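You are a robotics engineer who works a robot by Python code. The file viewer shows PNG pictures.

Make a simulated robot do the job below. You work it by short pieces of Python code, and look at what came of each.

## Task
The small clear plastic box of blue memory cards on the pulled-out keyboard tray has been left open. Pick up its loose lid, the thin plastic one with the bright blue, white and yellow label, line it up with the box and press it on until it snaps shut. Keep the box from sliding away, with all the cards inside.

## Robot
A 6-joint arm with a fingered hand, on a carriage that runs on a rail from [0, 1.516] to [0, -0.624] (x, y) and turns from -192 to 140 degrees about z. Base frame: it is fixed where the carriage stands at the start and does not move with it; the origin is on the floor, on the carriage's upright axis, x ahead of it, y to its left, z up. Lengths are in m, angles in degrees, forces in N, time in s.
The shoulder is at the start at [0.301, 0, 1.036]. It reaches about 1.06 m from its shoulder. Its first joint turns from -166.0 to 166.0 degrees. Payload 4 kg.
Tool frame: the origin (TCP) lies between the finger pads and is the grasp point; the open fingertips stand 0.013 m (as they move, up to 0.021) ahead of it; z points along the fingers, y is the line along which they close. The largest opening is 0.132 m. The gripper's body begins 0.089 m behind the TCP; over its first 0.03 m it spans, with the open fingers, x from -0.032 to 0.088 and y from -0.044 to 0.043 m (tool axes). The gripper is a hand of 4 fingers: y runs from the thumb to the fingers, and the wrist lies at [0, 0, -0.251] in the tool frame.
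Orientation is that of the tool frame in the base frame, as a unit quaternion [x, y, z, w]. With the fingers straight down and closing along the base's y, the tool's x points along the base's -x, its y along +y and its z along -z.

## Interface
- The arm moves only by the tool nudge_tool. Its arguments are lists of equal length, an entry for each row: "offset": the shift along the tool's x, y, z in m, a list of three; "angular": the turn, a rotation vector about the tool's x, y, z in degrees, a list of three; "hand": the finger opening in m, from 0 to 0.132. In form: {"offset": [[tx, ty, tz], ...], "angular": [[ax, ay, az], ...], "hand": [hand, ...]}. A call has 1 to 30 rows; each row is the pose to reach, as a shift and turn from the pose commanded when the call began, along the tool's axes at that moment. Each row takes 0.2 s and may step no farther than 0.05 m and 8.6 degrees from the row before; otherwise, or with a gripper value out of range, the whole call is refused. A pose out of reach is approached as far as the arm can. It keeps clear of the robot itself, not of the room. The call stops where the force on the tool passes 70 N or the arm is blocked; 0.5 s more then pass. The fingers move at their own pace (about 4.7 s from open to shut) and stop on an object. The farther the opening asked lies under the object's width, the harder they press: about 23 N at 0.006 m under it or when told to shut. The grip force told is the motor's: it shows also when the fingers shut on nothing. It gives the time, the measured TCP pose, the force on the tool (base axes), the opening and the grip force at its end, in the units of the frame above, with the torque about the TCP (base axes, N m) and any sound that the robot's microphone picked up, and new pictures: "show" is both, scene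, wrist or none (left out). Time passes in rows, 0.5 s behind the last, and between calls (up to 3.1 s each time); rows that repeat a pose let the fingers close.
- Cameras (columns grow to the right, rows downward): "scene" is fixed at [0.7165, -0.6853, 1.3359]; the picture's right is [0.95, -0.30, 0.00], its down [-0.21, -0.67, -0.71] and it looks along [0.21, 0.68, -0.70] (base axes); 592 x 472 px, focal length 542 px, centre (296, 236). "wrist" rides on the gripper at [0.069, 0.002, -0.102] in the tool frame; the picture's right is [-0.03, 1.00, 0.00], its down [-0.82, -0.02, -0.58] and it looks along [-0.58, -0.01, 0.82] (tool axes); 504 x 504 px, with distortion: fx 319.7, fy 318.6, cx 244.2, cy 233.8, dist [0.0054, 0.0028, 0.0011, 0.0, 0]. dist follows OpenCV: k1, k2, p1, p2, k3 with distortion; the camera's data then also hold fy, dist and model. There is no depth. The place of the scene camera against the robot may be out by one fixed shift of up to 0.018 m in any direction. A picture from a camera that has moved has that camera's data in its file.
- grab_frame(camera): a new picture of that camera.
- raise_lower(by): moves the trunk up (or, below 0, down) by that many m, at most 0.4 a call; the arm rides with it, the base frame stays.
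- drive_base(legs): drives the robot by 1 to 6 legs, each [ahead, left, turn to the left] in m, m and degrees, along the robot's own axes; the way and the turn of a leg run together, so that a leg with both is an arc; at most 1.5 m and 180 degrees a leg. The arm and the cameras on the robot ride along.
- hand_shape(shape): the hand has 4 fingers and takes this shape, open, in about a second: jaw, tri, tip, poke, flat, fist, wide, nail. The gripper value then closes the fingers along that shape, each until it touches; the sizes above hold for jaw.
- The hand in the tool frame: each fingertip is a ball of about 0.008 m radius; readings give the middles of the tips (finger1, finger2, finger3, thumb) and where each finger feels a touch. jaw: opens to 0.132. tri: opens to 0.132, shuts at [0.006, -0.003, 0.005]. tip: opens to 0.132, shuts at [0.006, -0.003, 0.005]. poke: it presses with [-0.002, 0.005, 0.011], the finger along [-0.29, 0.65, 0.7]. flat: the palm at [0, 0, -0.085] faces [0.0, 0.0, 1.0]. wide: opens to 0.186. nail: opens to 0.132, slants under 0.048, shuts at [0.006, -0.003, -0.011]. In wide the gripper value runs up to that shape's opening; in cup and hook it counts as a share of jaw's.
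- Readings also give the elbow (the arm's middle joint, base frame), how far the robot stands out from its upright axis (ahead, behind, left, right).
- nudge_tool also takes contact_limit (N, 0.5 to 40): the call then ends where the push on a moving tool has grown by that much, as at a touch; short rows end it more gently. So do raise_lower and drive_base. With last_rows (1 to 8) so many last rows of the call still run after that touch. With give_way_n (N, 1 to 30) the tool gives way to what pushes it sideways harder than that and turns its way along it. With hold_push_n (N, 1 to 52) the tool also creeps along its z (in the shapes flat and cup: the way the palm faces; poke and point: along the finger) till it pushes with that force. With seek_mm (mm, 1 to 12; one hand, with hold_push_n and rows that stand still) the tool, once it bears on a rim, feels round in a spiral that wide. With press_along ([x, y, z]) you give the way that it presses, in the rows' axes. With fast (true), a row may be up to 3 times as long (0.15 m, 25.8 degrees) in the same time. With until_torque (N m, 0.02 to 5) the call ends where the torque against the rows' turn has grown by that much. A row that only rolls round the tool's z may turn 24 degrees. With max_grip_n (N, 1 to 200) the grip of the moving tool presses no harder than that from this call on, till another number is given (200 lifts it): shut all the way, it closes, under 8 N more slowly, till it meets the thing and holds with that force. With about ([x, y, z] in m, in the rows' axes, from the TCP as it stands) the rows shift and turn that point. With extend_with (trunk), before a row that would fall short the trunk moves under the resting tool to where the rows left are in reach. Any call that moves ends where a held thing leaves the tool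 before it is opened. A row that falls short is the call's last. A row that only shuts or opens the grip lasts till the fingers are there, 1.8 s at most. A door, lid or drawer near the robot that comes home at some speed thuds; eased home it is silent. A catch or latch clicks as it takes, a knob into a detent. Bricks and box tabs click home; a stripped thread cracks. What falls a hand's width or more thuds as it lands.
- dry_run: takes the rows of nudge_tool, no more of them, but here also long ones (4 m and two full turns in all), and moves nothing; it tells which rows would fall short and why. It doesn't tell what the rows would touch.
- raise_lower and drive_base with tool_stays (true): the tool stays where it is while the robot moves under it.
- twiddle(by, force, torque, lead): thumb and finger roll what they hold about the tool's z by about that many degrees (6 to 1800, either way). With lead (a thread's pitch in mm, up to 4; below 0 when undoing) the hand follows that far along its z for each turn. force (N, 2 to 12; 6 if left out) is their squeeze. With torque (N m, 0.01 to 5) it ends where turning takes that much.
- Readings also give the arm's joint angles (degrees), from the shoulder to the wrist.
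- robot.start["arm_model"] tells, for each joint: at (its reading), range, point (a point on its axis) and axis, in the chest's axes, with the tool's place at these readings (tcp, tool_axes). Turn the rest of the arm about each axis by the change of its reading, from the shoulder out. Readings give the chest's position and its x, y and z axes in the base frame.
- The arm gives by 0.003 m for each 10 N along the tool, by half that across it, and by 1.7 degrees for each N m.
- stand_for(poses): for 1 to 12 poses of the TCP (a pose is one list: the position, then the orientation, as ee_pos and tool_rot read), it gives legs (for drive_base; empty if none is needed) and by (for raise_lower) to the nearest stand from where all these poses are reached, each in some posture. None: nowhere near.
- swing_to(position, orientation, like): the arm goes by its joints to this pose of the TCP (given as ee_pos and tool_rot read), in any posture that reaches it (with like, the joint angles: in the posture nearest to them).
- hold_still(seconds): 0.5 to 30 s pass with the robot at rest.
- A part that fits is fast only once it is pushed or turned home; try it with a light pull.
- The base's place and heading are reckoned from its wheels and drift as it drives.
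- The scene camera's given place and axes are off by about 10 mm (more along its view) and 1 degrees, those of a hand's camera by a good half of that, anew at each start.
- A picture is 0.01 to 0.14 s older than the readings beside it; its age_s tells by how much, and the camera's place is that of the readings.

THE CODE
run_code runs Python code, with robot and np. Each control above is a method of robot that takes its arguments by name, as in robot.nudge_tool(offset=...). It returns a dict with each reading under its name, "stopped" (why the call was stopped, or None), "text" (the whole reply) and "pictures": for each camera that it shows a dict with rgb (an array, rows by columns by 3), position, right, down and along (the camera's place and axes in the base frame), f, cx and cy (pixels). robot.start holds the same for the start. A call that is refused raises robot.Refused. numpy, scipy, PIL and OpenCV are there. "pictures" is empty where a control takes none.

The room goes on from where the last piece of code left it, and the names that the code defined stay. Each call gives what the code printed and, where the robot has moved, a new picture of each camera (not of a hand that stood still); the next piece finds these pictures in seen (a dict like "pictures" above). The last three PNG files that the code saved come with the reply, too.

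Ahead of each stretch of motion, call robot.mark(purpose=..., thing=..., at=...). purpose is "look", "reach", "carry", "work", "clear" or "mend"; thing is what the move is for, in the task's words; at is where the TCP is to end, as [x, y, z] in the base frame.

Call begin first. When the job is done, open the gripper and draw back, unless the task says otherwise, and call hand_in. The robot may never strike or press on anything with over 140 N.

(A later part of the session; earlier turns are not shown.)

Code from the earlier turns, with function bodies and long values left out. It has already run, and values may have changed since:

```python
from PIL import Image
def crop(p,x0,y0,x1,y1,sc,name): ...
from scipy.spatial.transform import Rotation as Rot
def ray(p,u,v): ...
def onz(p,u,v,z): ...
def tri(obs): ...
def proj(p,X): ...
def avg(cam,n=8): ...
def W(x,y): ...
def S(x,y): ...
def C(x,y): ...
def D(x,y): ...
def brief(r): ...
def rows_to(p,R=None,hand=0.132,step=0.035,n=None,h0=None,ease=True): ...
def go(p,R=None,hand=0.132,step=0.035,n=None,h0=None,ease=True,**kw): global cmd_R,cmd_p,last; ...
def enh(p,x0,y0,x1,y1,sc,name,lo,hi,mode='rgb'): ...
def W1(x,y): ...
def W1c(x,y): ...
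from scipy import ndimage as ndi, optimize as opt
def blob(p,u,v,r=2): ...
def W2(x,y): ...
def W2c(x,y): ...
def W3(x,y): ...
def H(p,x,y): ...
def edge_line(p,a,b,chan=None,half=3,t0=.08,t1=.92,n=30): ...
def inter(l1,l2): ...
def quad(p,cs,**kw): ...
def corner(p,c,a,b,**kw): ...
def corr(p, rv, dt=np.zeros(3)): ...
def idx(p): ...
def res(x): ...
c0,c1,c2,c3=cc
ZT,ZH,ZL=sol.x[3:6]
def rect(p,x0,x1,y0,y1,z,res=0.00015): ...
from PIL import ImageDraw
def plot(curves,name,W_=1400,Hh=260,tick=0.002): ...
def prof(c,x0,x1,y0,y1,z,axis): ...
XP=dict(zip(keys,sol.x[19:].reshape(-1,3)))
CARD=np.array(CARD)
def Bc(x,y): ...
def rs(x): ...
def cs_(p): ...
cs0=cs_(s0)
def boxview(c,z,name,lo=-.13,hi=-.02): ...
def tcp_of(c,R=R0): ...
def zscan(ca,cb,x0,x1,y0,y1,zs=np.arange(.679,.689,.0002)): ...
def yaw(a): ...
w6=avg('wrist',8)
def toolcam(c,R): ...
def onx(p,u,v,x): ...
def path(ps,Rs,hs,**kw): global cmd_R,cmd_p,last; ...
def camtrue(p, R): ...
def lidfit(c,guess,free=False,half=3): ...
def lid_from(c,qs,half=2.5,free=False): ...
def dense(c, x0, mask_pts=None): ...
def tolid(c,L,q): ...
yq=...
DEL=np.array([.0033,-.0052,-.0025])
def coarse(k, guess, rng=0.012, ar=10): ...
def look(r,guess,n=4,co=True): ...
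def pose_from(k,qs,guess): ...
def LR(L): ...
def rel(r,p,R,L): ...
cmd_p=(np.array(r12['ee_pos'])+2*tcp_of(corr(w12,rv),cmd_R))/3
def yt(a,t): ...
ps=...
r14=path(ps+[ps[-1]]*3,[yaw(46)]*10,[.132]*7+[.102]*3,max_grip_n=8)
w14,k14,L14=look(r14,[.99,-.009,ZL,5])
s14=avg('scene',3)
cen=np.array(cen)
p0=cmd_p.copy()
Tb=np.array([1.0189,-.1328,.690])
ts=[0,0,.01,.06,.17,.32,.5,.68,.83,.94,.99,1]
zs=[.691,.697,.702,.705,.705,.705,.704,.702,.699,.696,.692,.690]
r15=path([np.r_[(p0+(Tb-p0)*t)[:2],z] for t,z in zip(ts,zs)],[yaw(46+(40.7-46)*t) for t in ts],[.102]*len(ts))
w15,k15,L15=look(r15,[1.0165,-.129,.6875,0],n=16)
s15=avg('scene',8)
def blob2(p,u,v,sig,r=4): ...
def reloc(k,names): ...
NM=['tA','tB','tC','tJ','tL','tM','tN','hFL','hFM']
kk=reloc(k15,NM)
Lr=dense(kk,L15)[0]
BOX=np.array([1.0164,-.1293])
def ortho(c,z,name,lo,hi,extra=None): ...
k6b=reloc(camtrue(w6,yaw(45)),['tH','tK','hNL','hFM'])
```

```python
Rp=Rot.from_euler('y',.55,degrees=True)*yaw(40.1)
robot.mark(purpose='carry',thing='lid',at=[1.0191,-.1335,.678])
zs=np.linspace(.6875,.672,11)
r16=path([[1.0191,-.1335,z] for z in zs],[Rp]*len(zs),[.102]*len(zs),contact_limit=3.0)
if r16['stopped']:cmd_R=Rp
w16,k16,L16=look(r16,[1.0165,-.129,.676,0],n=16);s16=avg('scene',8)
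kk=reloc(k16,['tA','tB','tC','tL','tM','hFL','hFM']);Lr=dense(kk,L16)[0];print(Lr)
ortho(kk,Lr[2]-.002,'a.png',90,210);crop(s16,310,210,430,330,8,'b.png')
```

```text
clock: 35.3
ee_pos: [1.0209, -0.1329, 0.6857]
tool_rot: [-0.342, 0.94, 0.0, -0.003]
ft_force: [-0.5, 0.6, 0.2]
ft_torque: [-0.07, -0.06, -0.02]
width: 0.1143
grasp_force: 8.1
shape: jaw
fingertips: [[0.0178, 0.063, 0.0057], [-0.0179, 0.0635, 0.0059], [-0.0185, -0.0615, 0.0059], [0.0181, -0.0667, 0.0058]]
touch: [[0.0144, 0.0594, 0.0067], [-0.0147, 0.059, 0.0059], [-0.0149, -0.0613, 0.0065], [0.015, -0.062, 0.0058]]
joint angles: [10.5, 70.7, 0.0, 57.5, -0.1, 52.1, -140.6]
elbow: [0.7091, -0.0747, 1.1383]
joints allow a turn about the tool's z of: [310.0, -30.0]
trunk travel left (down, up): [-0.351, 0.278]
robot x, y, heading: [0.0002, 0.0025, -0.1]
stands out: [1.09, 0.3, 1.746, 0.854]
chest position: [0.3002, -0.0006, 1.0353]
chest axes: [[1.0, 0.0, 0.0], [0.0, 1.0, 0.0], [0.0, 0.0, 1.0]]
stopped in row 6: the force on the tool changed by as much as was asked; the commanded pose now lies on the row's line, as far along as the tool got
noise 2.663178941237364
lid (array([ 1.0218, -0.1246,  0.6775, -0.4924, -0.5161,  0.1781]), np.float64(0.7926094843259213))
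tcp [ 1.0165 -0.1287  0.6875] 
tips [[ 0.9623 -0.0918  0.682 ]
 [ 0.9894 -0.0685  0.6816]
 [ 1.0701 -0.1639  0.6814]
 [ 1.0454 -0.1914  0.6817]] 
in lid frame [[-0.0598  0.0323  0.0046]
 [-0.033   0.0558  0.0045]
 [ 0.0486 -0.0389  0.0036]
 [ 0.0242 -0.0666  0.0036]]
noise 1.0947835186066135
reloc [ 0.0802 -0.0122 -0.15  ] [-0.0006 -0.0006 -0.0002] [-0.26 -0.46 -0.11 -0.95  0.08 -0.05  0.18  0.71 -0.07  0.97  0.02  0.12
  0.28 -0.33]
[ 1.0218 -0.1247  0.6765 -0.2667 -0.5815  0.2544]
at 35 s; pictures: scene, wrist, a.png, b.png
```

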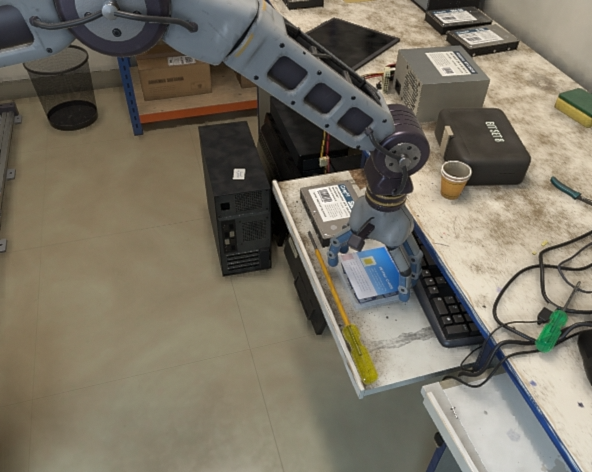

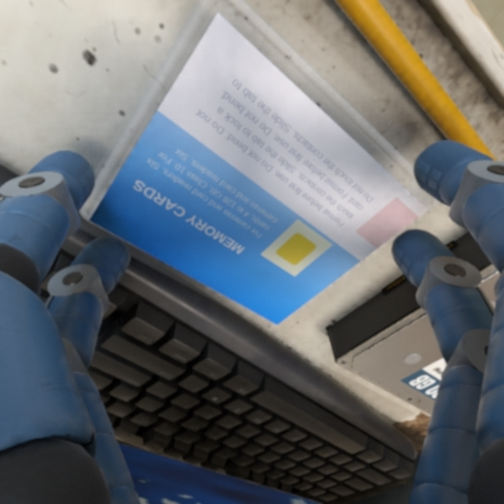

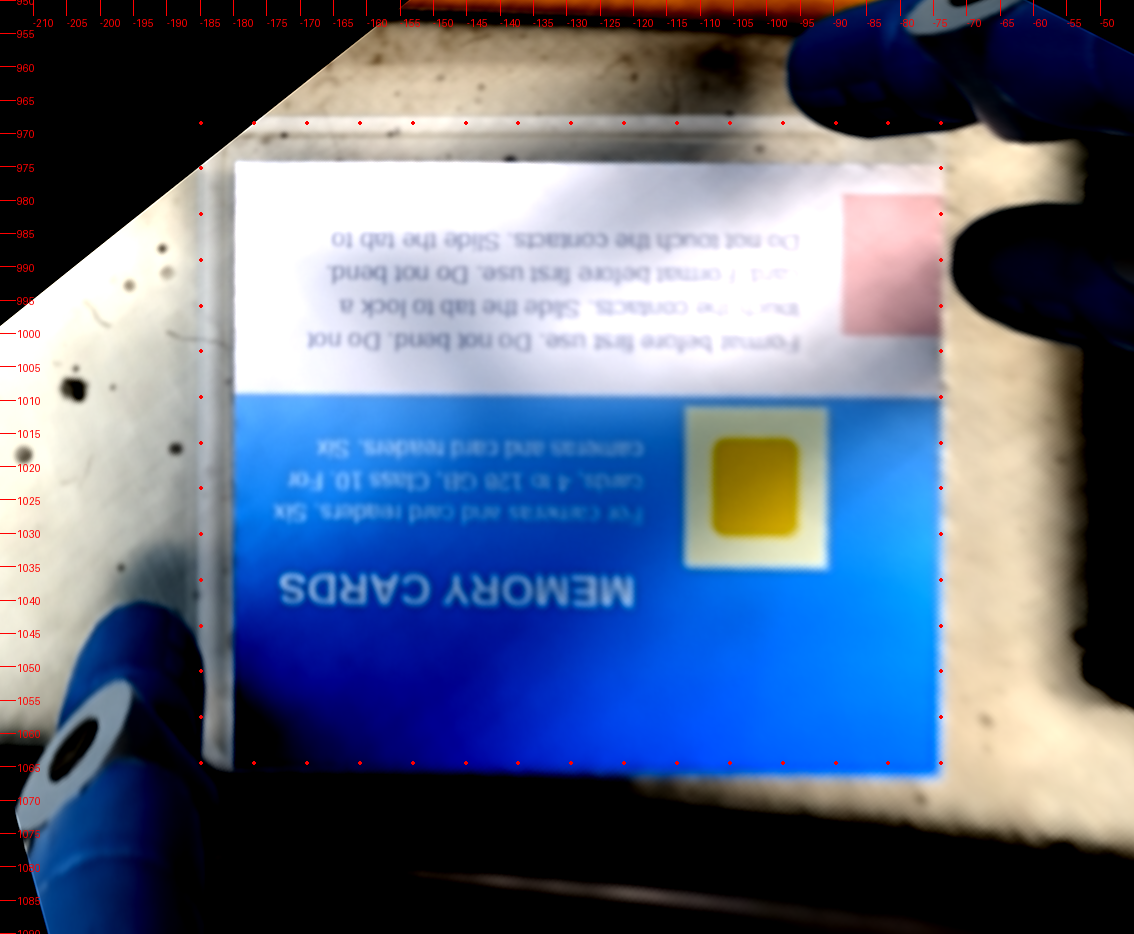

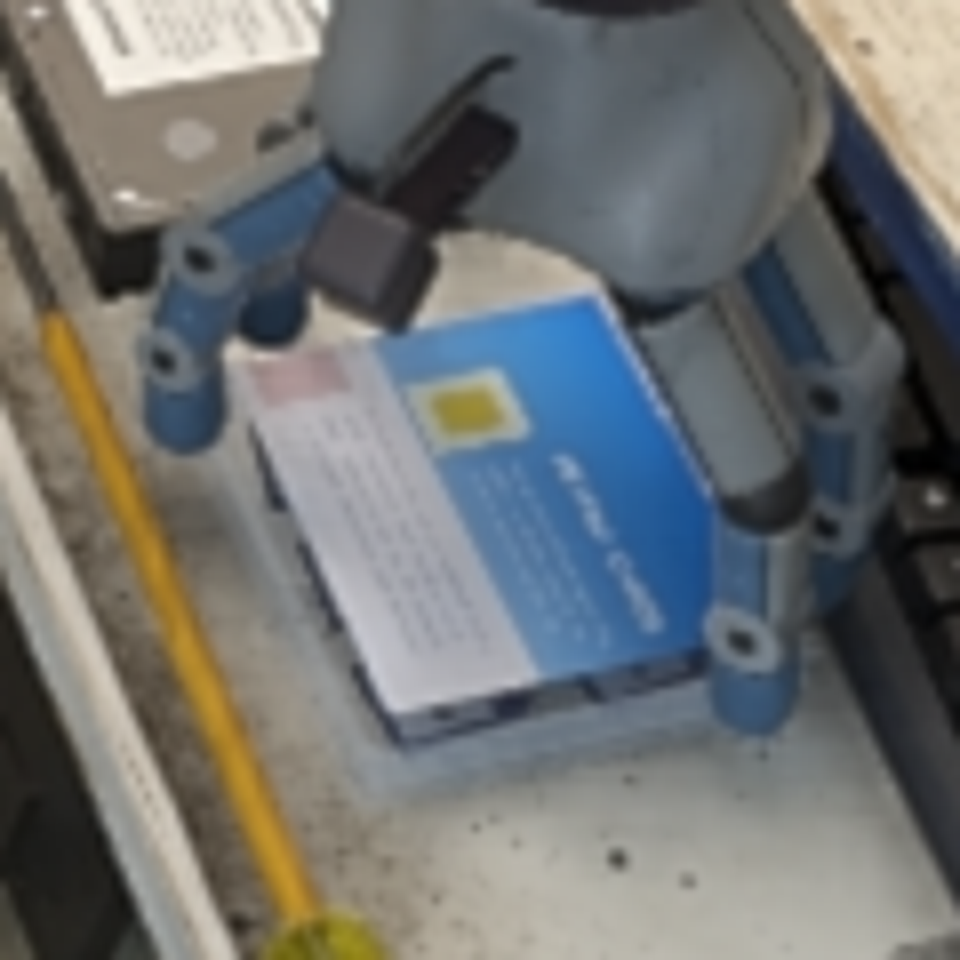

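```python
Lr=dense(kk,[1.0164,-.1298,.6818,0,0,0]);Lr=dense(kk,Lr[0]);print(Lr);Lr=Lr[0]
L16=dense(k16,Lr)[0];rel(r16,w16,Rp,L16)
cs16=cs_(s16)
# scene-camera check with the height fixed
q=quad(cs16,proj(cs16,Lr[:3]+LR(Lr).apply(np.array(yq))),half=1,t0=.25,t1=.75,n=8)
print(np.mean([onz(cs16,*u,Lr[2]) for u in q],0)-(Lr[:3]+LR(Lr).apply(np.array(yq))).mean(0))
ortho(kk,Lr[2],'a.png',90,210)
enh(s16,385,255,440,315,16,'b.png',0,200)
# keyboard's front silhouette from three views
for c,n in((c1,'c1'),(c2,'c2'),(cs0,'s0')):
    o=[]
    for z in(.657,.662,.667):
        im,xs,ys=rect(c,1.068,1.095,-.166,-.162,z,.0001);g=im.mean((1,2));o.append(xs[np.argmin(np.gradient(ndi.gaussian_filter1d(g,3)))])
    print(n,o)
```

```text
(array([ 1.0167, -0.1302,  0.6821, -0.2238,  0.0496,  0.0278]), np.float64(0.09424178065243771))
tcp [ 1.0165 -0.1287  0.6875] 
tips [[ 0.9623 -0.0918  0.682 ]
 [ 0.9894 -0.0685  0.6816]
 [ 1.0701 -0.1639  0.6814]
 [ 1.0454 -0.1914  0.6817]] 
in lid frame [[-0.0553  0.0373 -0.0006]
 [-0.0284  0.0608 -0.001 ]
 [ 0.053  -0.0341 -0.0009]
 [ 0.0284 -0.0618 -0.0006]]
[-0.0008 -0.0004 -0.    ]
c1 [np.float64(1.0827999999999984), np.float64(1.077799999999999), np.float64(1.0727999999999995)]
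c2 [np.float64(1.0809999999999986), np.float64(1.0765999999999991), np.float64(1.0721999999999996)]
s0 [np.float64(1.0797999999999988), np.float64(1.077399999999999), np.float64(1.0750999999999993)]
at 35 s; pictures: a.png, b.png
```

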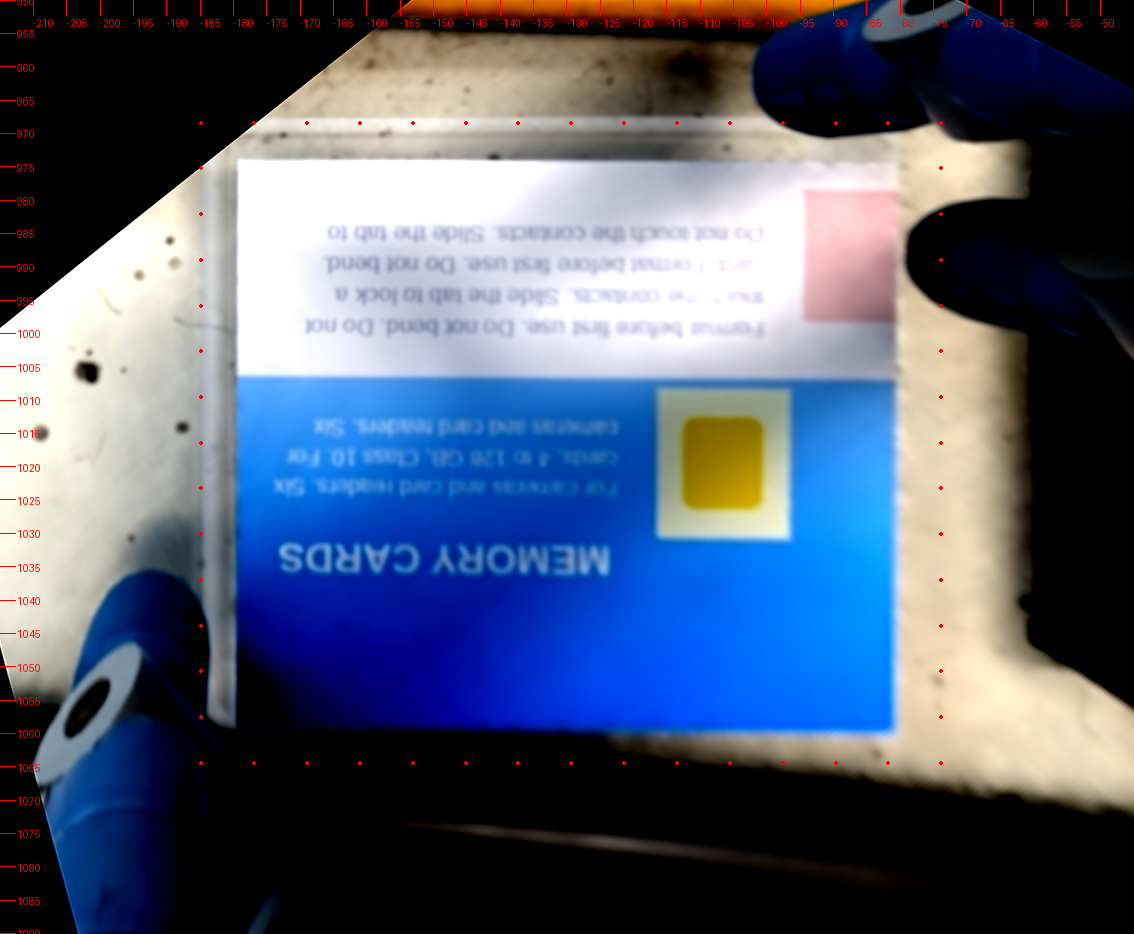

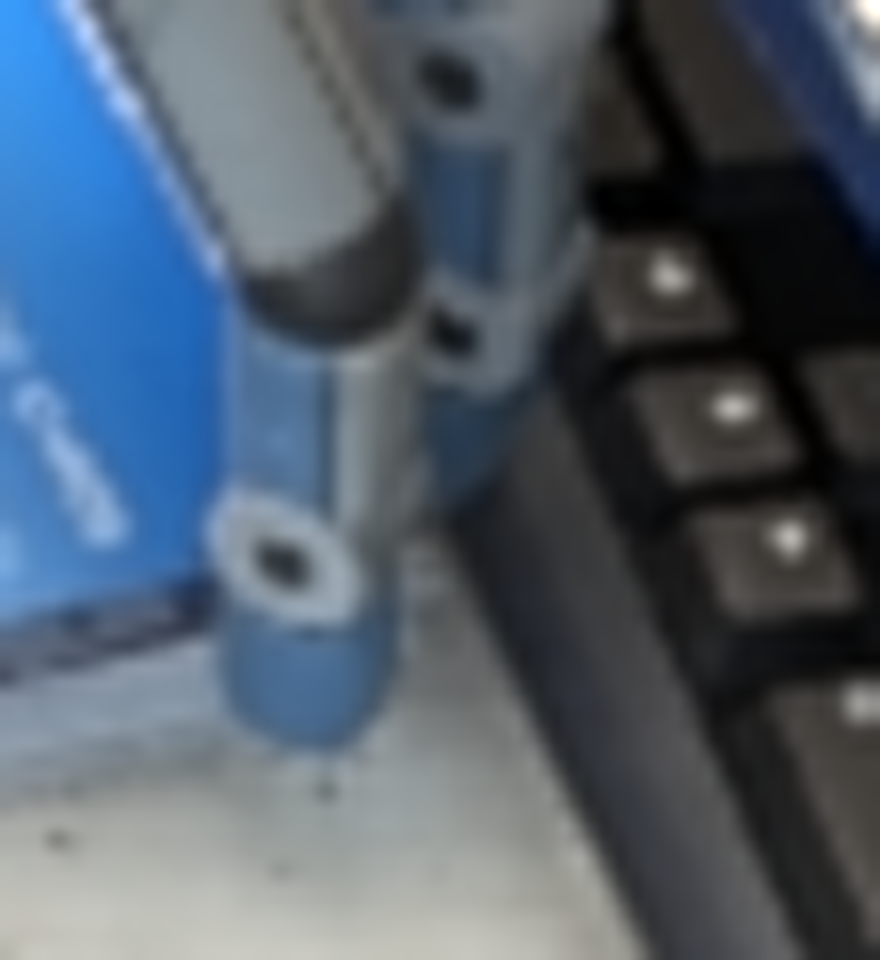

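```python
cmd_p=np.array([1.0191,-.1335,.6848]);cmd_R=Rp
robot.mark(purpose='carry',thing='lid',at=[1.0187,-.1328,.686])
ps=[[1.0187,-.1328,.6846],[1.0187,-.1328,.6846],[1.0187,-.1328,.6853],[1.0187,-.1328,.6865]]
r17=path(ps,[Rp]*4,[.102,.122,.122,.122])
def lidnow(p,names,g=(1.0164,-.1294),zs=np.arange(.673,.6835,.001),R=None):
    k=reloc(camtrue(p,cmd_R if R is None else R),names);o=[]
    for z in zs:
        L=dense(k,coarse(k,[*g,z,0],ar=4));L=dense(k,L[0]);o.append(L)
    L=min(o,key=lambda a:a[1]);print('lid',L);return k,L[0]
w17=avg('wrist',16);s17=avg('scene',6)
k17,L17=lidnow(w17,['tA','tB','tC','tL','tM','hFL','hFM'],zs=[.675,.677,.679,.681]);rel(r17,w17,Rp,L17)
ortho(k17,L17[2],'a.png',90,210);crop(s17,310,210,430,330,8,'b.png')
```

```text
clock: 37.2
ee_pos: [1.0193, -0.1324, 0.6857]
tool_rot: [-0.342, 0.94, 0.001, -0.004]
ft_force: [-0.1, 0.3, 0.7]
ft_torque: [0.01, 0.03, 0.0]
width: 0.1235
grasp_force: 0.1
shape: jaw
fingertips: [[0.0182, 0.0677, 0.0049], [-0.0184, 0.0682, 0.0055], [-0.0177, -0.0688, 0.0042], [0.0182, -0.07, 0.006]]
joint angles: [10.4, 70.5, 0.0, 57.8, 0.0, 52.2, -140.5]
elbow: [0.7074, -0.0753, 1.1407]
joints allow a turn about the tool's z of: [310.0, -30.0]
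trunk travel left (down, up): [-0.351, 0.278]
robot x, y, heading: [0.0002, 0.0025, -0.1]
stands out: [1.092, 0.3, 1.746, 0.854]
chest position: [0.3002, -0.0006, 1.0353]
chest axes: [[1.0, 0.0, 0.0], [0.0, 1.0, 0.0], [0.0, 0.0, 1.0]]
noise 3.9633250373913897
noise 1.0946676235785142
reloc [ 0.0451  0.0014 -0.1628] [-0.0006  0.0007  0.0004] [-0.2  -0.39 -0.3  -0.87  0.15 -0.01  0.21  0.6  -0.01  0.83  0.07  0.15
  0.22 -0.39]
lid (array([ 1.0141, -0.1284,  0.679 , -1.0541, -0.2247,  0.0554]), np.float64(0.051915781835450245))
tcp [ 1.0158 -0.1287  0.6879] 
tips [[ 0.9583 -0.0885  0.6834]
 [ 0.986  -0.0646  0.6826]
 [ 1.0735 -0.17    0.6833]
 [ 1.0468 -0.194   0.6817]] 
in lid frame [[-0.0566  0.0389  0.0045]
 [-0.0293  0.0633  0.0038]
 [ 0.0601 -0.0405  0.0042]
 [ 0.0338 -0.0649  0.0025]]
at 37 s; pictures: scene, wrist, a.png, b.png
```

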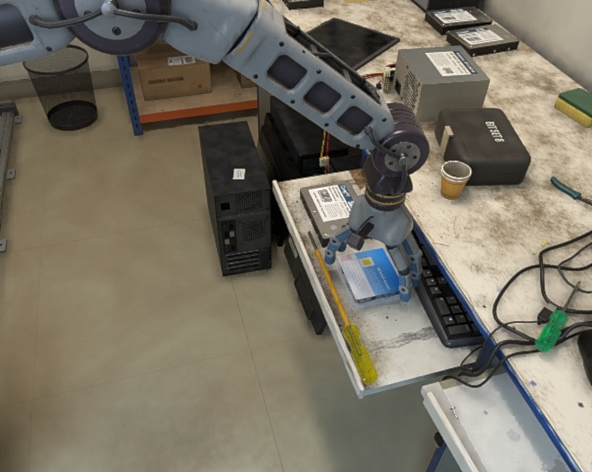

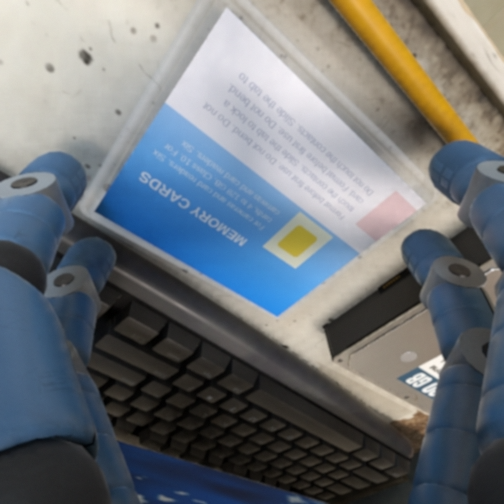

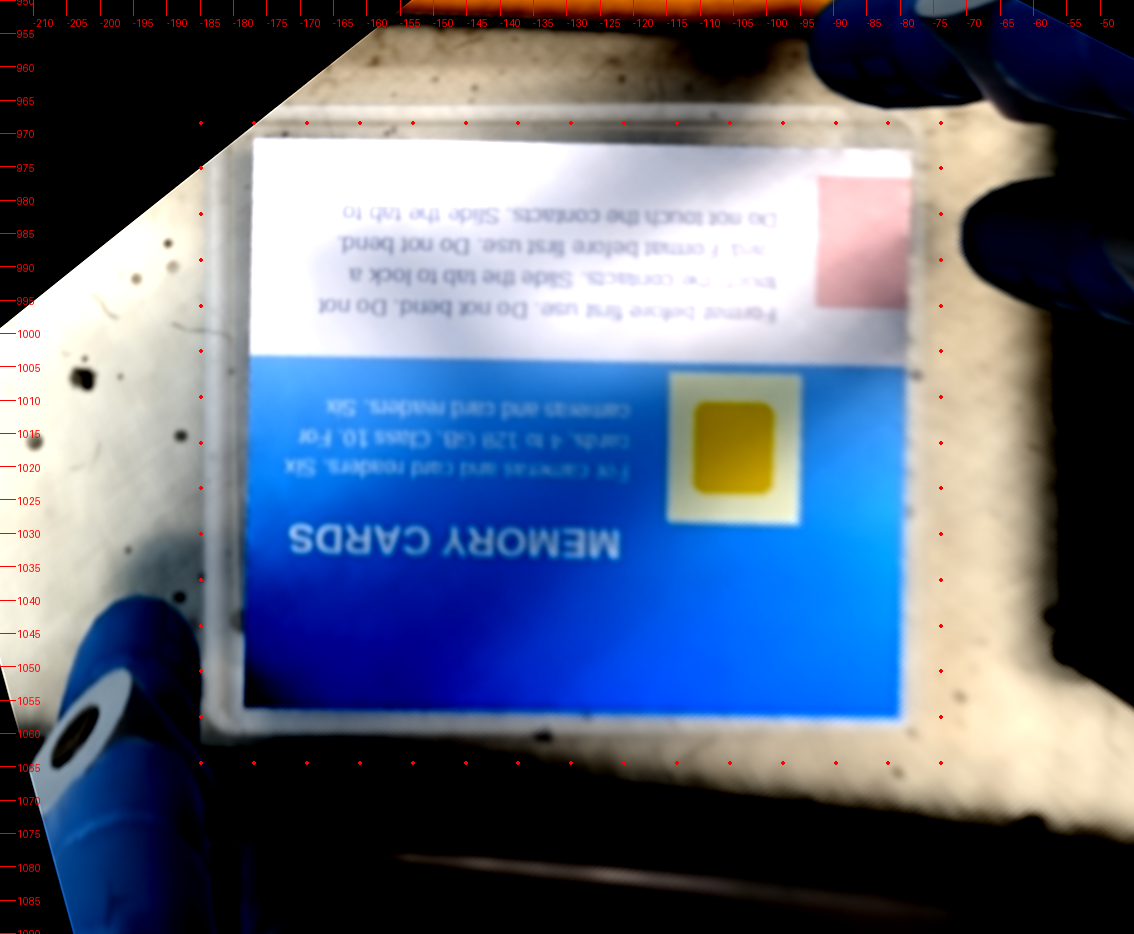

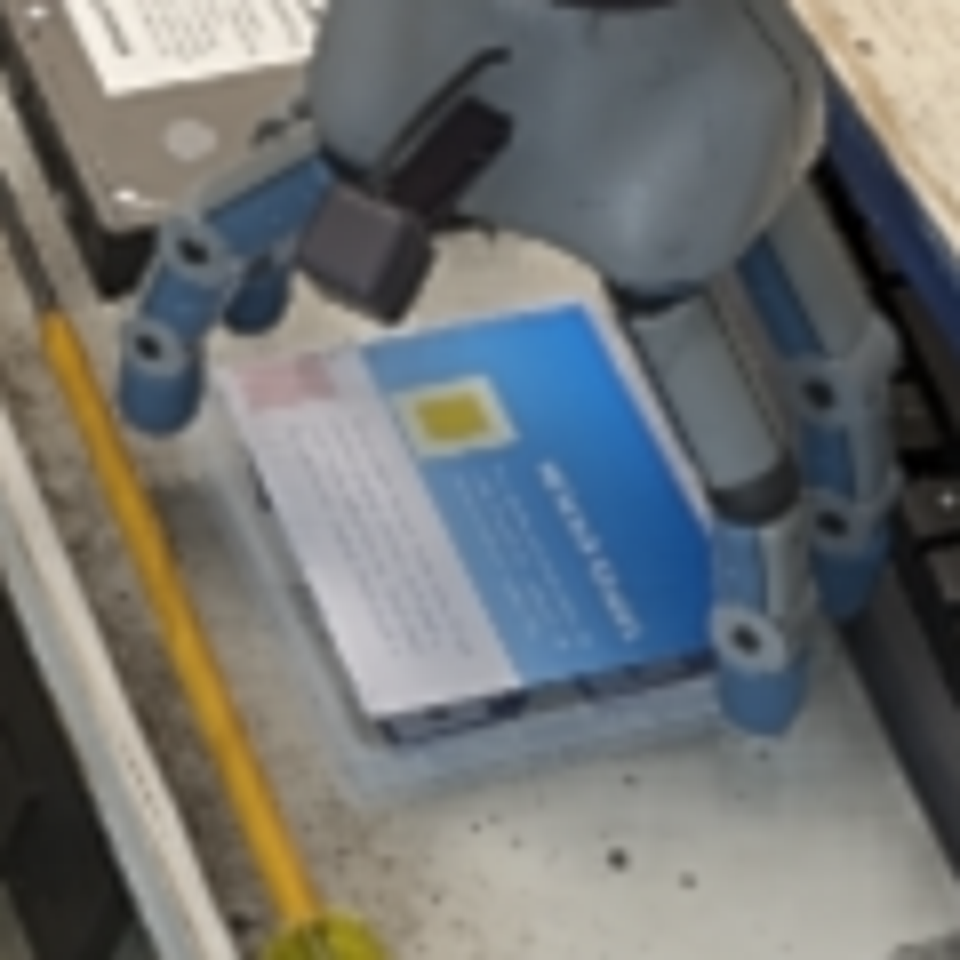

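```python
k15r=reloc(k15,['tA','tB','tC','tL','tM','hFL','hFM'])
def pr(c,x0,x1,y0,y1,axis,z=.675):
    im,xs,ys=rect(c,x0,x1,y0,y1,z,0.0001);m=np.median(im,axis=0 if axis=='y' else 1).mean(1)
    return (ys if axis=='y' else xs),m
cur=[]
for ya,yb in((-.172,-.160),(-.14,-.125),(-.11,-.095)):
    cur.append(('near wall y%.3f'%ya,pr(kk,.961,.973,ya,yb,'x')[0],[pr(c,.961,.973,ya,yb,'x')[1].clip(0,pr(c,.961,.969,ya,yb,'x')[1].max()+8) for c in(k15r,kk,k17)]))
for xa,xb in((.978,.995),(1.015,1.03)):
    cur.append(('left wall x%.3f'%xa,pr(kk,xa,xb,-.191,-.180,'y')[0],[pr(c,xa,xb,-.191,-.180,'y')[1] for c in(k15r,kk,k17)]))
plot(cur,'a.png',Hh=220,tick=.0005)
ortho(k17,.675,'b.png',110,200)
boxview(cs_(s17),.672,'c.png',-.12,.12)
```

```text
reloc [ 0.0624 -0.0104 -0.1943] [-0.     -0.     -0.0002] [-0.15 -0.34 -0.2  -0.94  0.16  0.    0.09  0.5  -0.04  0.83 -0.02  0.09
  0.31 -0.34]
at 37 s; pictures: a.png, b.png, c.png
```

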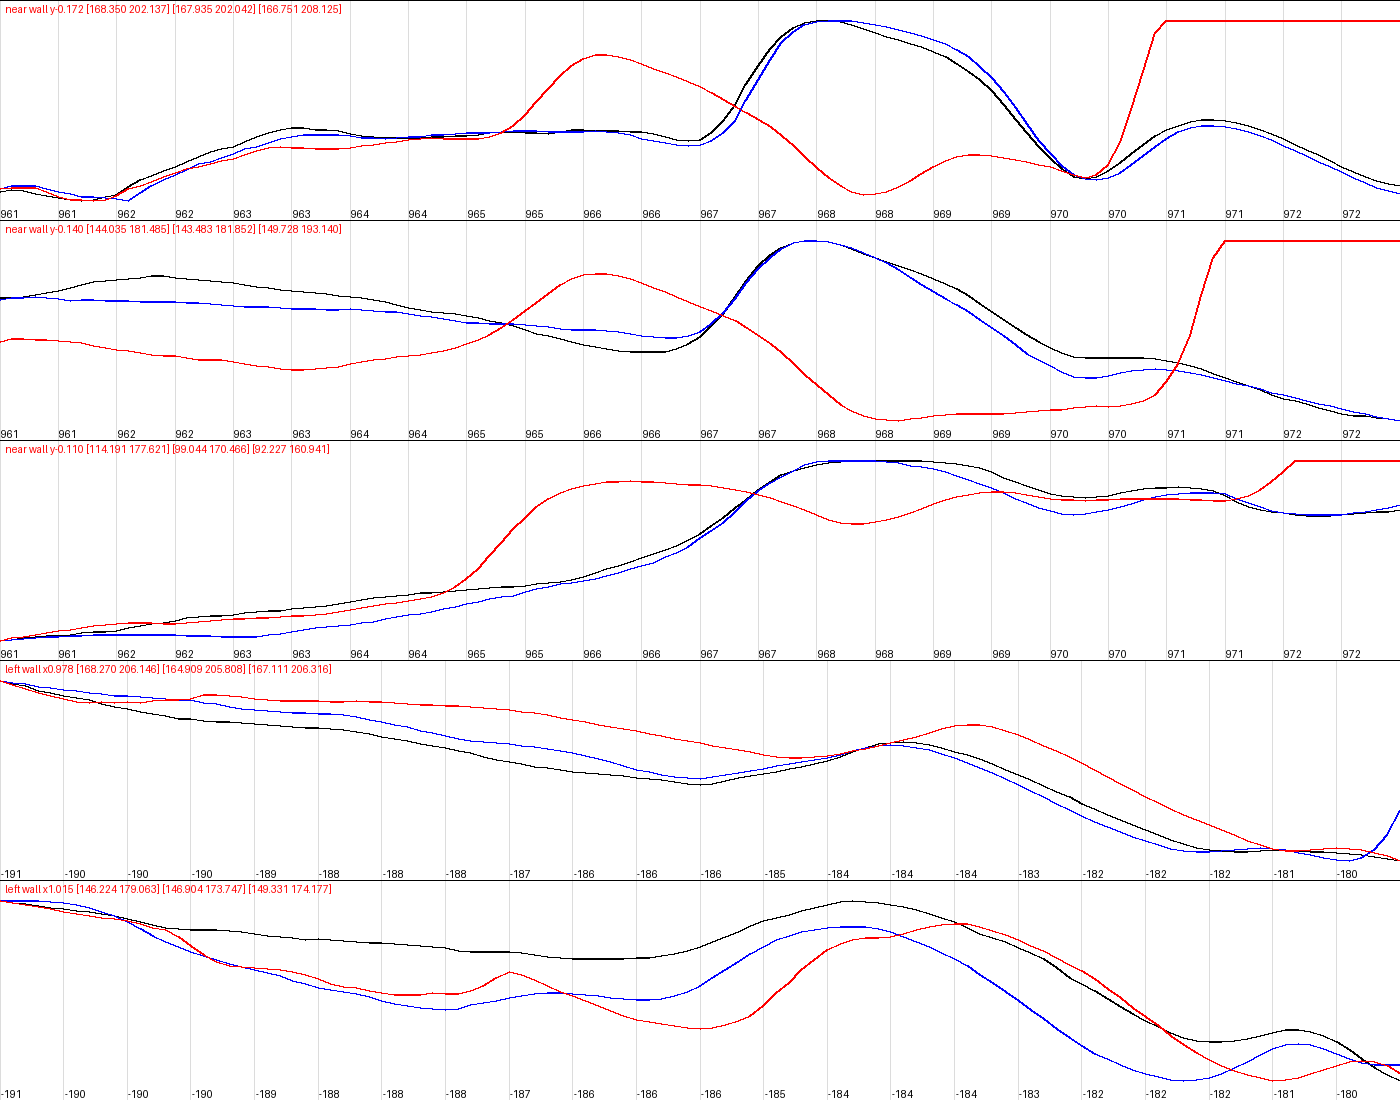

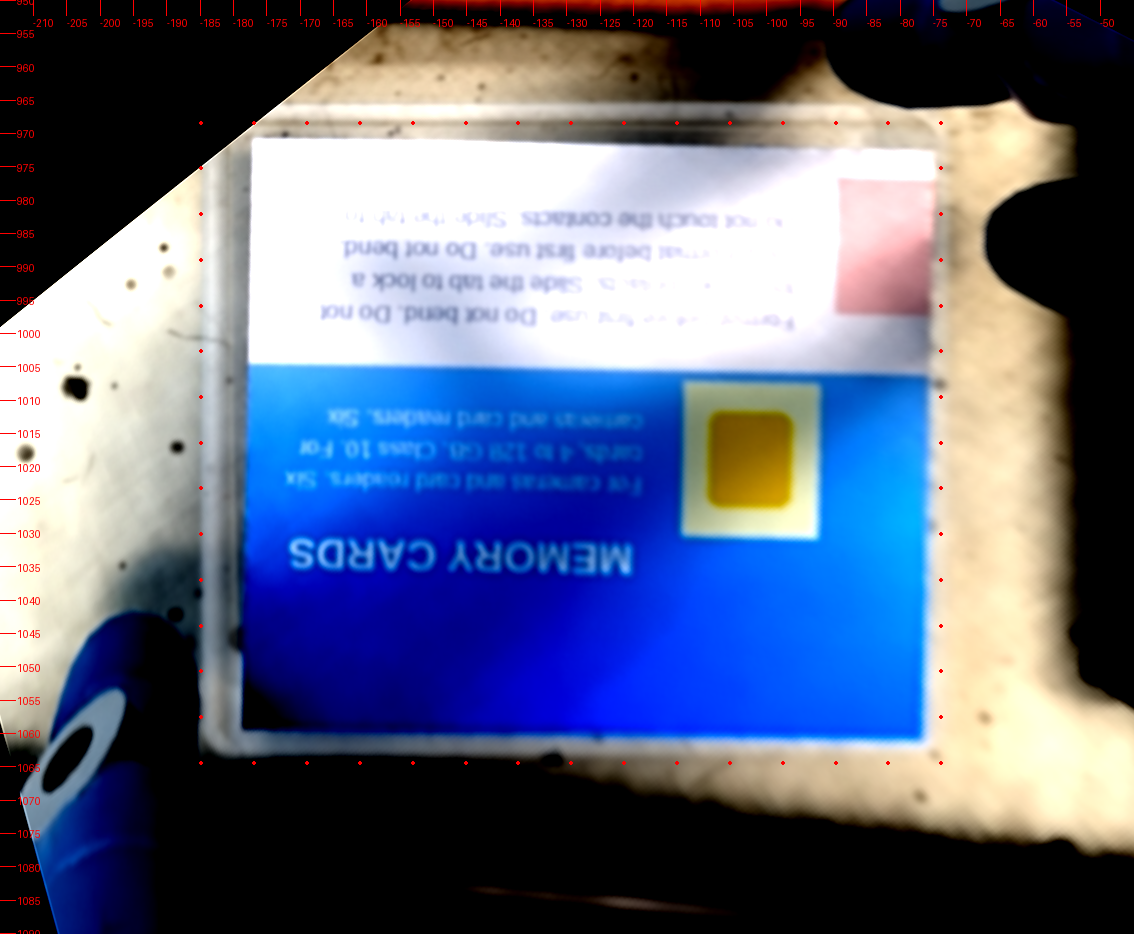

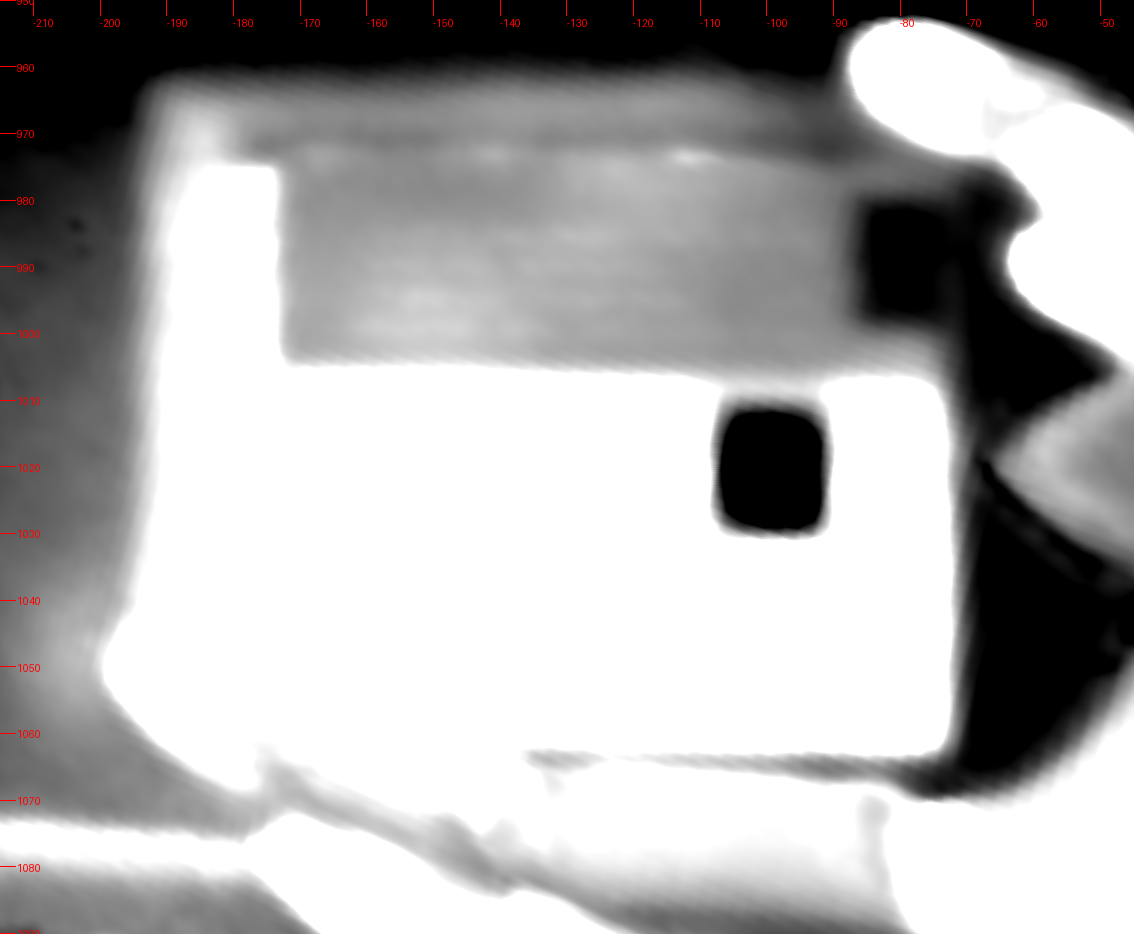

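```python
BOX=np.array([1.0144,-.1288]);PC=BOX+DEL[:2]
robot.mark(purpose='reach',thing='lid',at=[*PC,.691])
ps=[[1.0187,-.1328,.691],[1.0185,-.133,.696],[1.0183,-.1333,.698],[*PC,.698],[*PC,.698],[*PC,.6975],[*PC,.697],[*PC,.696],[*PC,.695]]
r18=path(ps,[Rp]+[yaw(40.1)]*8,[.122,.122]+[.074]*7,max_grip_n=200)
w18=avg('wrist',6)
robot.mark(purpose='work',thing='lid',at=[*PC,.688])
zs=[.693,.6915,.690,.6885,.687,.686,.685,.684,.684,.684]
r19=path([[*PC,z] for z in zs],[yaw(40.1)]*len(zs),[.074]*len(zs))
w19=avg('wrist',12);s19=avg('scene',6)
k18,L18=lidnow(w18,['tA','tB','tC','tL','tM','hFL','hFM'],g=BOX,zs=[.677,.679])
k19,L19=lidnow(w19,['tA','tB','tC','tL','tM','hFL','hFM'],g=BOX,zs=[.673,.675,.677,.679]);rel(r19,w19,cmd_R,L19)
ortho(k19,L19[2],'a.png',90,210);crop(s19,310,210,430,330,8,'b.png')
```

```text
clock: 39.4
ee_pos: [1.0187, -0.1333, 0.6954]
tool_rot: [-0.342, 0.94, -0.001, 0.001]
ft_force: [-0.4, -0.5, 0.5]
ft_torque: [0.01, 0.01, 0.0]
width: 0.0748
grasp_force: 0.0
shape: jaw
fingertips: [[0.018, 0.0447, 0.0042], [-0.0184, 0.0448, 0.0055], [-0.0183, -0.0451, 0.0053], [0.0181, -0.0468, 0.0066]]
joint angles: [10.5, 69.1, 0.0, 59.3, -0.1, 51.5, -140.5]
elbow: [0.7061, -0.0738, 1.15]
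joints allow a turn about the tool's z of: [310.0, -30.0]
trunk travel left (down, up): [-0.351, 0.278]
robot x, y, heading: [0.0002, 0.0025, -0.1]
stands out: [1.086, 0.3, 1.746, 0.854]
chest position: [0.3002, -0.0006, 1.0353]
chest axes: [[1.0, 0.0, 0.0], [0.0, 1.0, 0.0], [0.0, 0.0, 1.0]]
noise 5.406659960563898
clock: 41.5
ee_pos: [1.0184, -0.1332, 0.6899]
tool_rot: [-0.342, 0.94, 0.0, 0.001]
ft_force: [-0.9, 0.5, 11.9]
mean force: [-1.21, -0.33, 11.71]
ft_torque: [0.08, 0.0, 0.01]
width: 0.0746
grasp_force: 0.1
shape: jaw
fingertips: [[0.018, 0.0447, 0.0042], [-0.0184, 0.0448, 0.0055], [-0.0183, -0.0451, 0.0053], [0.0179, -0.046, 0.0046]]
touch: [[0.0206, 0.0465, 0.0137], [-0.0157, 0.047, 0.0142], [-0.0159, -0.0469, 0.0136], -]
joint angles: [10.5, 69.7, 0.0, 59.1, 0.0, 51.1, -140.7]
elbow: [0.7091, -0.0761, 1.1478]
joints allow a turn about the tool's z of: [310.0, -30.0]
trunk travel left (down, up): [-0.351, 0.278]
robot x, y, heading: [0.0002, 0.0025, -0.1]
stands out: [1.086, 0.3, 1.746, 0.854]
chest position: [0.2998, -0.0005, 1.0355]
chest axes: [[1.0, 0.0, 0.0004], [0.0, 1.0, -0.0001], [-0.0004, 0.0001, 1.0]]
noise 5.630152766613205
noise 1.0930666676799412
reloc [ 0.0769  0.0228 -0.1553] [-0.0011 -0.0006  0.0005] [-0.24 -0.29 -0.05 -0.63  0.13 -0.04  0.05  0.29 -0.05  0.71  0.13  0.16
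  0.16 -0.3 ]
lid (array([ 1.0142, -0.1284,  0.679 , -1.0967, -0.2694,  0.1653]), np.float64(0.08373294775917779))
reloc [ 0.1656  0.0114 -0.2184] [-0.0005  0.0003 -0.0019] [-0.15 -0.54 -0.11 -0.55  0.14 -0.02  0.13  0.54 -0.11  0.94  0.05  0.13
  0.2  -0.57]
lid (array([ 1.0144, -0.1283,  0.6785, -1.181 , -0.8086,  0.1028]), np.float64(0.0618644043453092))
tcp [ 1.0147 -0.129   0.6941] 
tips [[ 0.9722 -0.1063  0.6898]
 [ 1.     -0.0828  0.6886]
 [ 1.0577 -0.1517  0.6889]
 [ 1.0305 -0.1757  0.6895]] 
in lid frame [[-0.0428  0.021   0.0116]
 [-0.0154  0.045   0.0107]
 [ 0.0437 -0.0227  0.0102]
 [ 0.017  -0.0472  0.0104]]
at 42 s; pictures: scene, wrist, a.png, b.png
```

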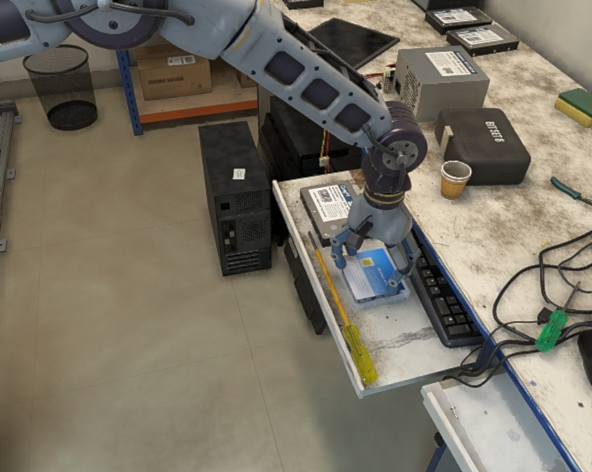

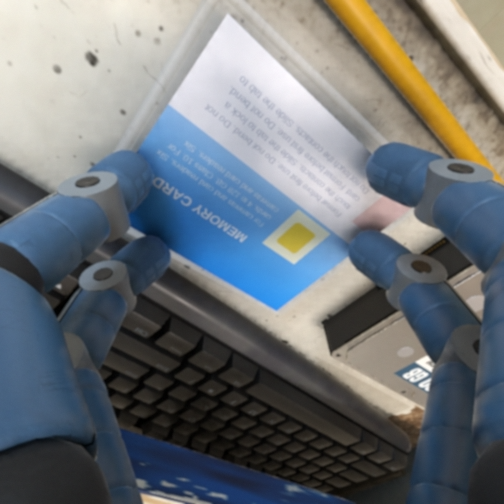

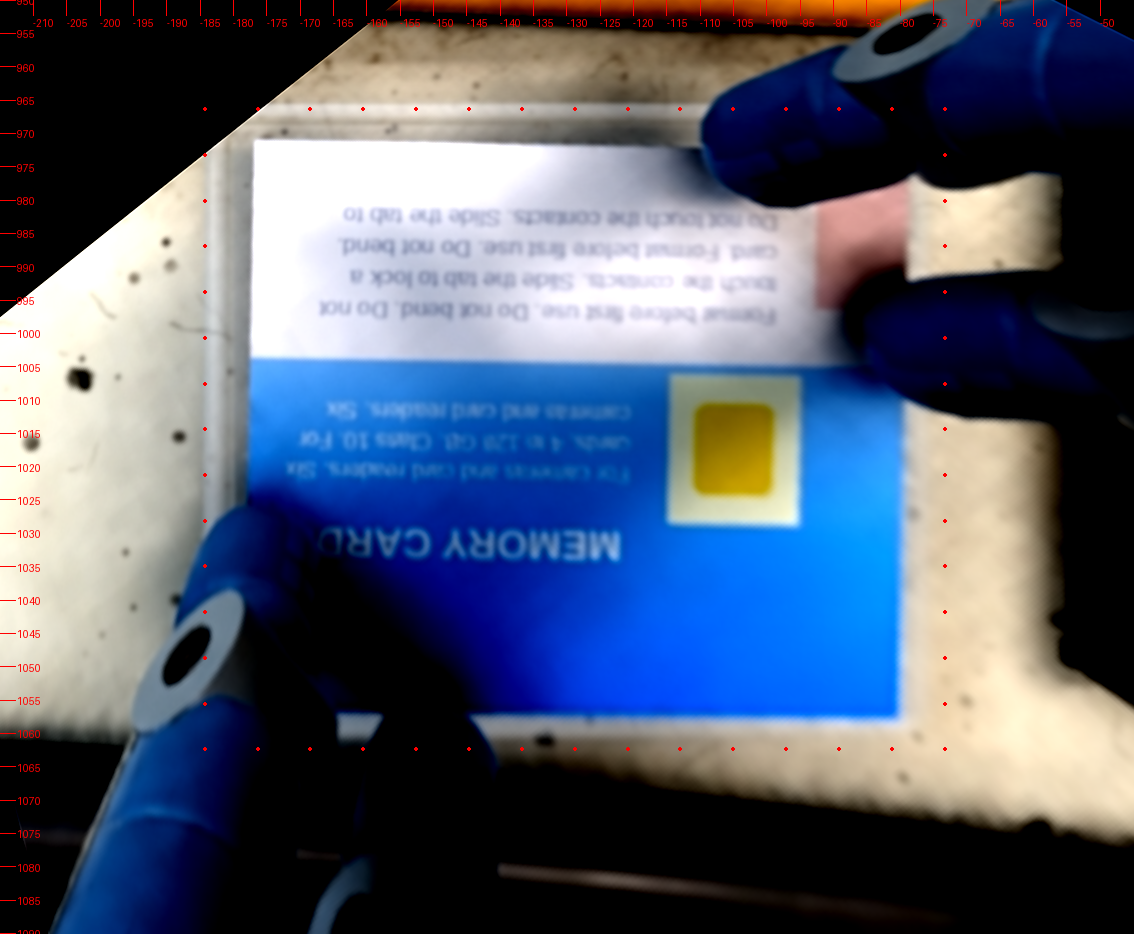

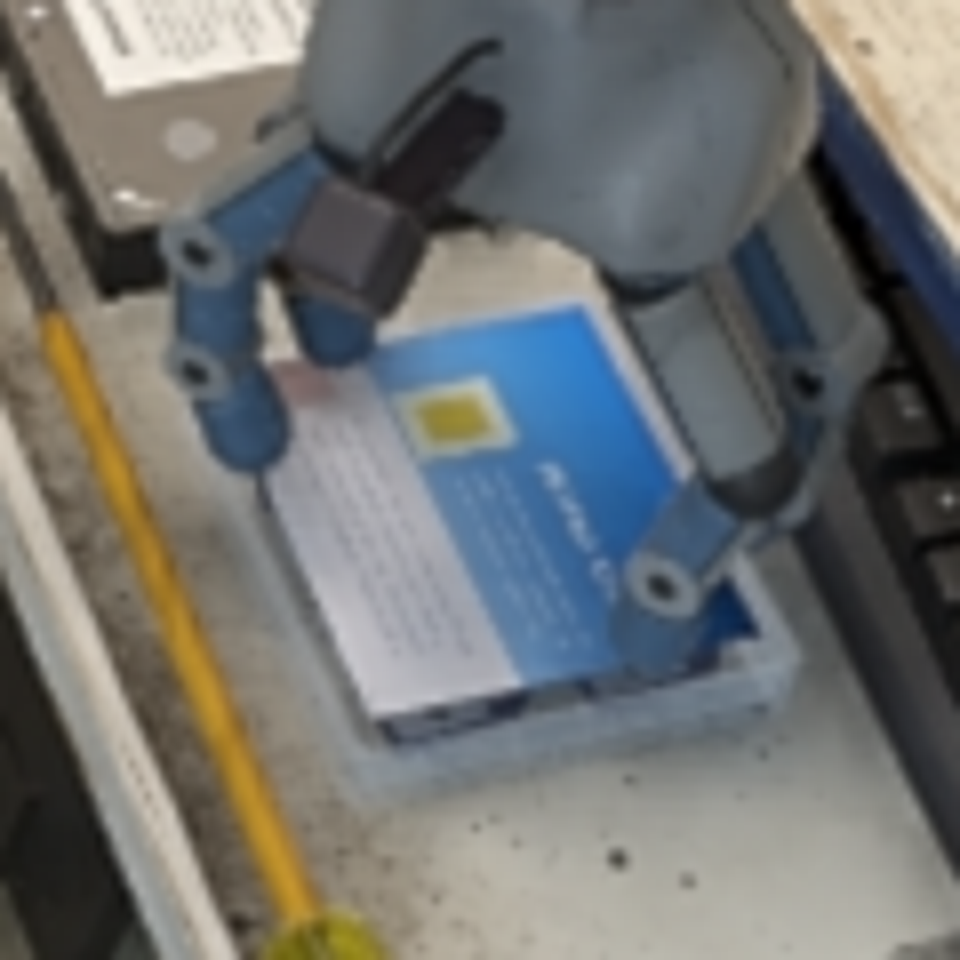

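```python
robot.mark(purpose='work',thing='lid',at=[*PC,.688])
zs=[.6825,.681,.6795,.678,.677,.677,.677]
r20=path([[*PC,z] for z in zs],[yaw(40.1)]*len(zs),[.074]*len(zs))
w20=avg('wrist',12);s20=avg('scene',6)
def reloc(k,names):
    kk=k
    for it in range(2):
        ob=[(XP[n],blob2(k,*proj(kk,XP[n])[0],3.5 if n=='tA' else 2.0 if n[0]=='t' else 1.5,r=6 if it==0 else 3)) for n in names]
        f=lambda x:np.r_[np.concatenate([proj(corr(k,x[:3],x[3:]),P)[0]-u for P,u in ob])/.4,x[:3]/np.radians(.3),x[3:]/.003]
        o=opt.least_squares(f,np.zeros(6),x_scale=1e-3,loss='soft_l1');kk=corr(k,o.x[:3],o.x[3:])
    print('reloc',np.degrees(o.x[:3]),kk['position']-k['position'],np.round(o.fun[:-6]*.4,2));return kk
NM=['tA','tB','tC','tL','tM','hFL','hFM']
k18,L18=lidnow(w18,NM,g=BOX,zs=[.677,.679])
k20,L20=lidnow(w20,NM,g=BOX,zs=[.673,.675,.677,.679])
ortho(k20,L20[2],'a.png',90,210);crop(s20,310,210,430,330,8,'b.png')
```

```text
clock: 43.3
ee_pos: [1.0195, -0.1337, 0.6897]
tool_rot: [-0.343, 0.939, 0.0, 0.001]
ft_force: [-3.9, 0.7, 24.1]
mean force: [-3.58, -0.07, 24.76]
ft_torque: [0.11, 0.11, 0.0]
width: 0.0747
grasp_force: 0.0
shape: jaw
fingertips: [[0.0175, 0.0462, 0.0052], [-0.0178, 0.0458, 0.0053], [-0.0186, -0.0441, 0.0048], [0.0179, -0.046, 0.0046]]
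touch: [[0.0203, 0.0467, 0.0137], [-0.0167, 0.0471, 0.0142], [-0.0168, -0.0463, 0.0141], -]
joint angles: [10.6, 70.1, 0.0, 58.4, 0.2, 51.4, -140.9]
elbow: [0.7081, -0.0771, 1.1436]
joints allow a turn about the tool's z of: [310.0, -30.0]
trunk travel left (down, up): [-0.351, 0.278]
robot x, y, heading: [0.0002, 0.0025, -0.1]
stands out: [1.087, 0.3, 1.746, 0.854]
chest position: [0.3, 0.0003, 1.0363]
chest axes: [[1.0, 0.0, 0.0009], [0.0, 1.0, -0.0001], [-0.0009, 0.0001, 1.0]]
heard: snap
noise 3.4485226122140387
noise 1.09510135921602
reloc [ 0.0962 -0.0452 -0.1886] [-0.0013 -0.0004  0.0007] [-0.13 -0.25 -0.14 -0.89  0.19 -0.07  0.07  0.36 -0.07  0.78  0.04  0.14
  0.14 -0.21]
lid (array([ 1.0141, -0.1284,  0.6791, -1.1103, -0.3334,  0.1359]), np.float64(0.08324124724054066))
reloc [ 0.1158 -0.0852 -0.1759] [-0.0009  0.0005 -0.0002] [-0.25 -0.66 -0.1  -0.78  0.17 -0.01  0.18  0.59 -0.09  0.98  0.03  0.14
  0.16 -0.25]
lid (array([ 1.0151, -0.1284,  0.6776, -1.1164, -0.4037,  0.1117]), np.float64(0.09609845290025895))
at 43 s; pictures: scene, wrist, a.png, b.png
```

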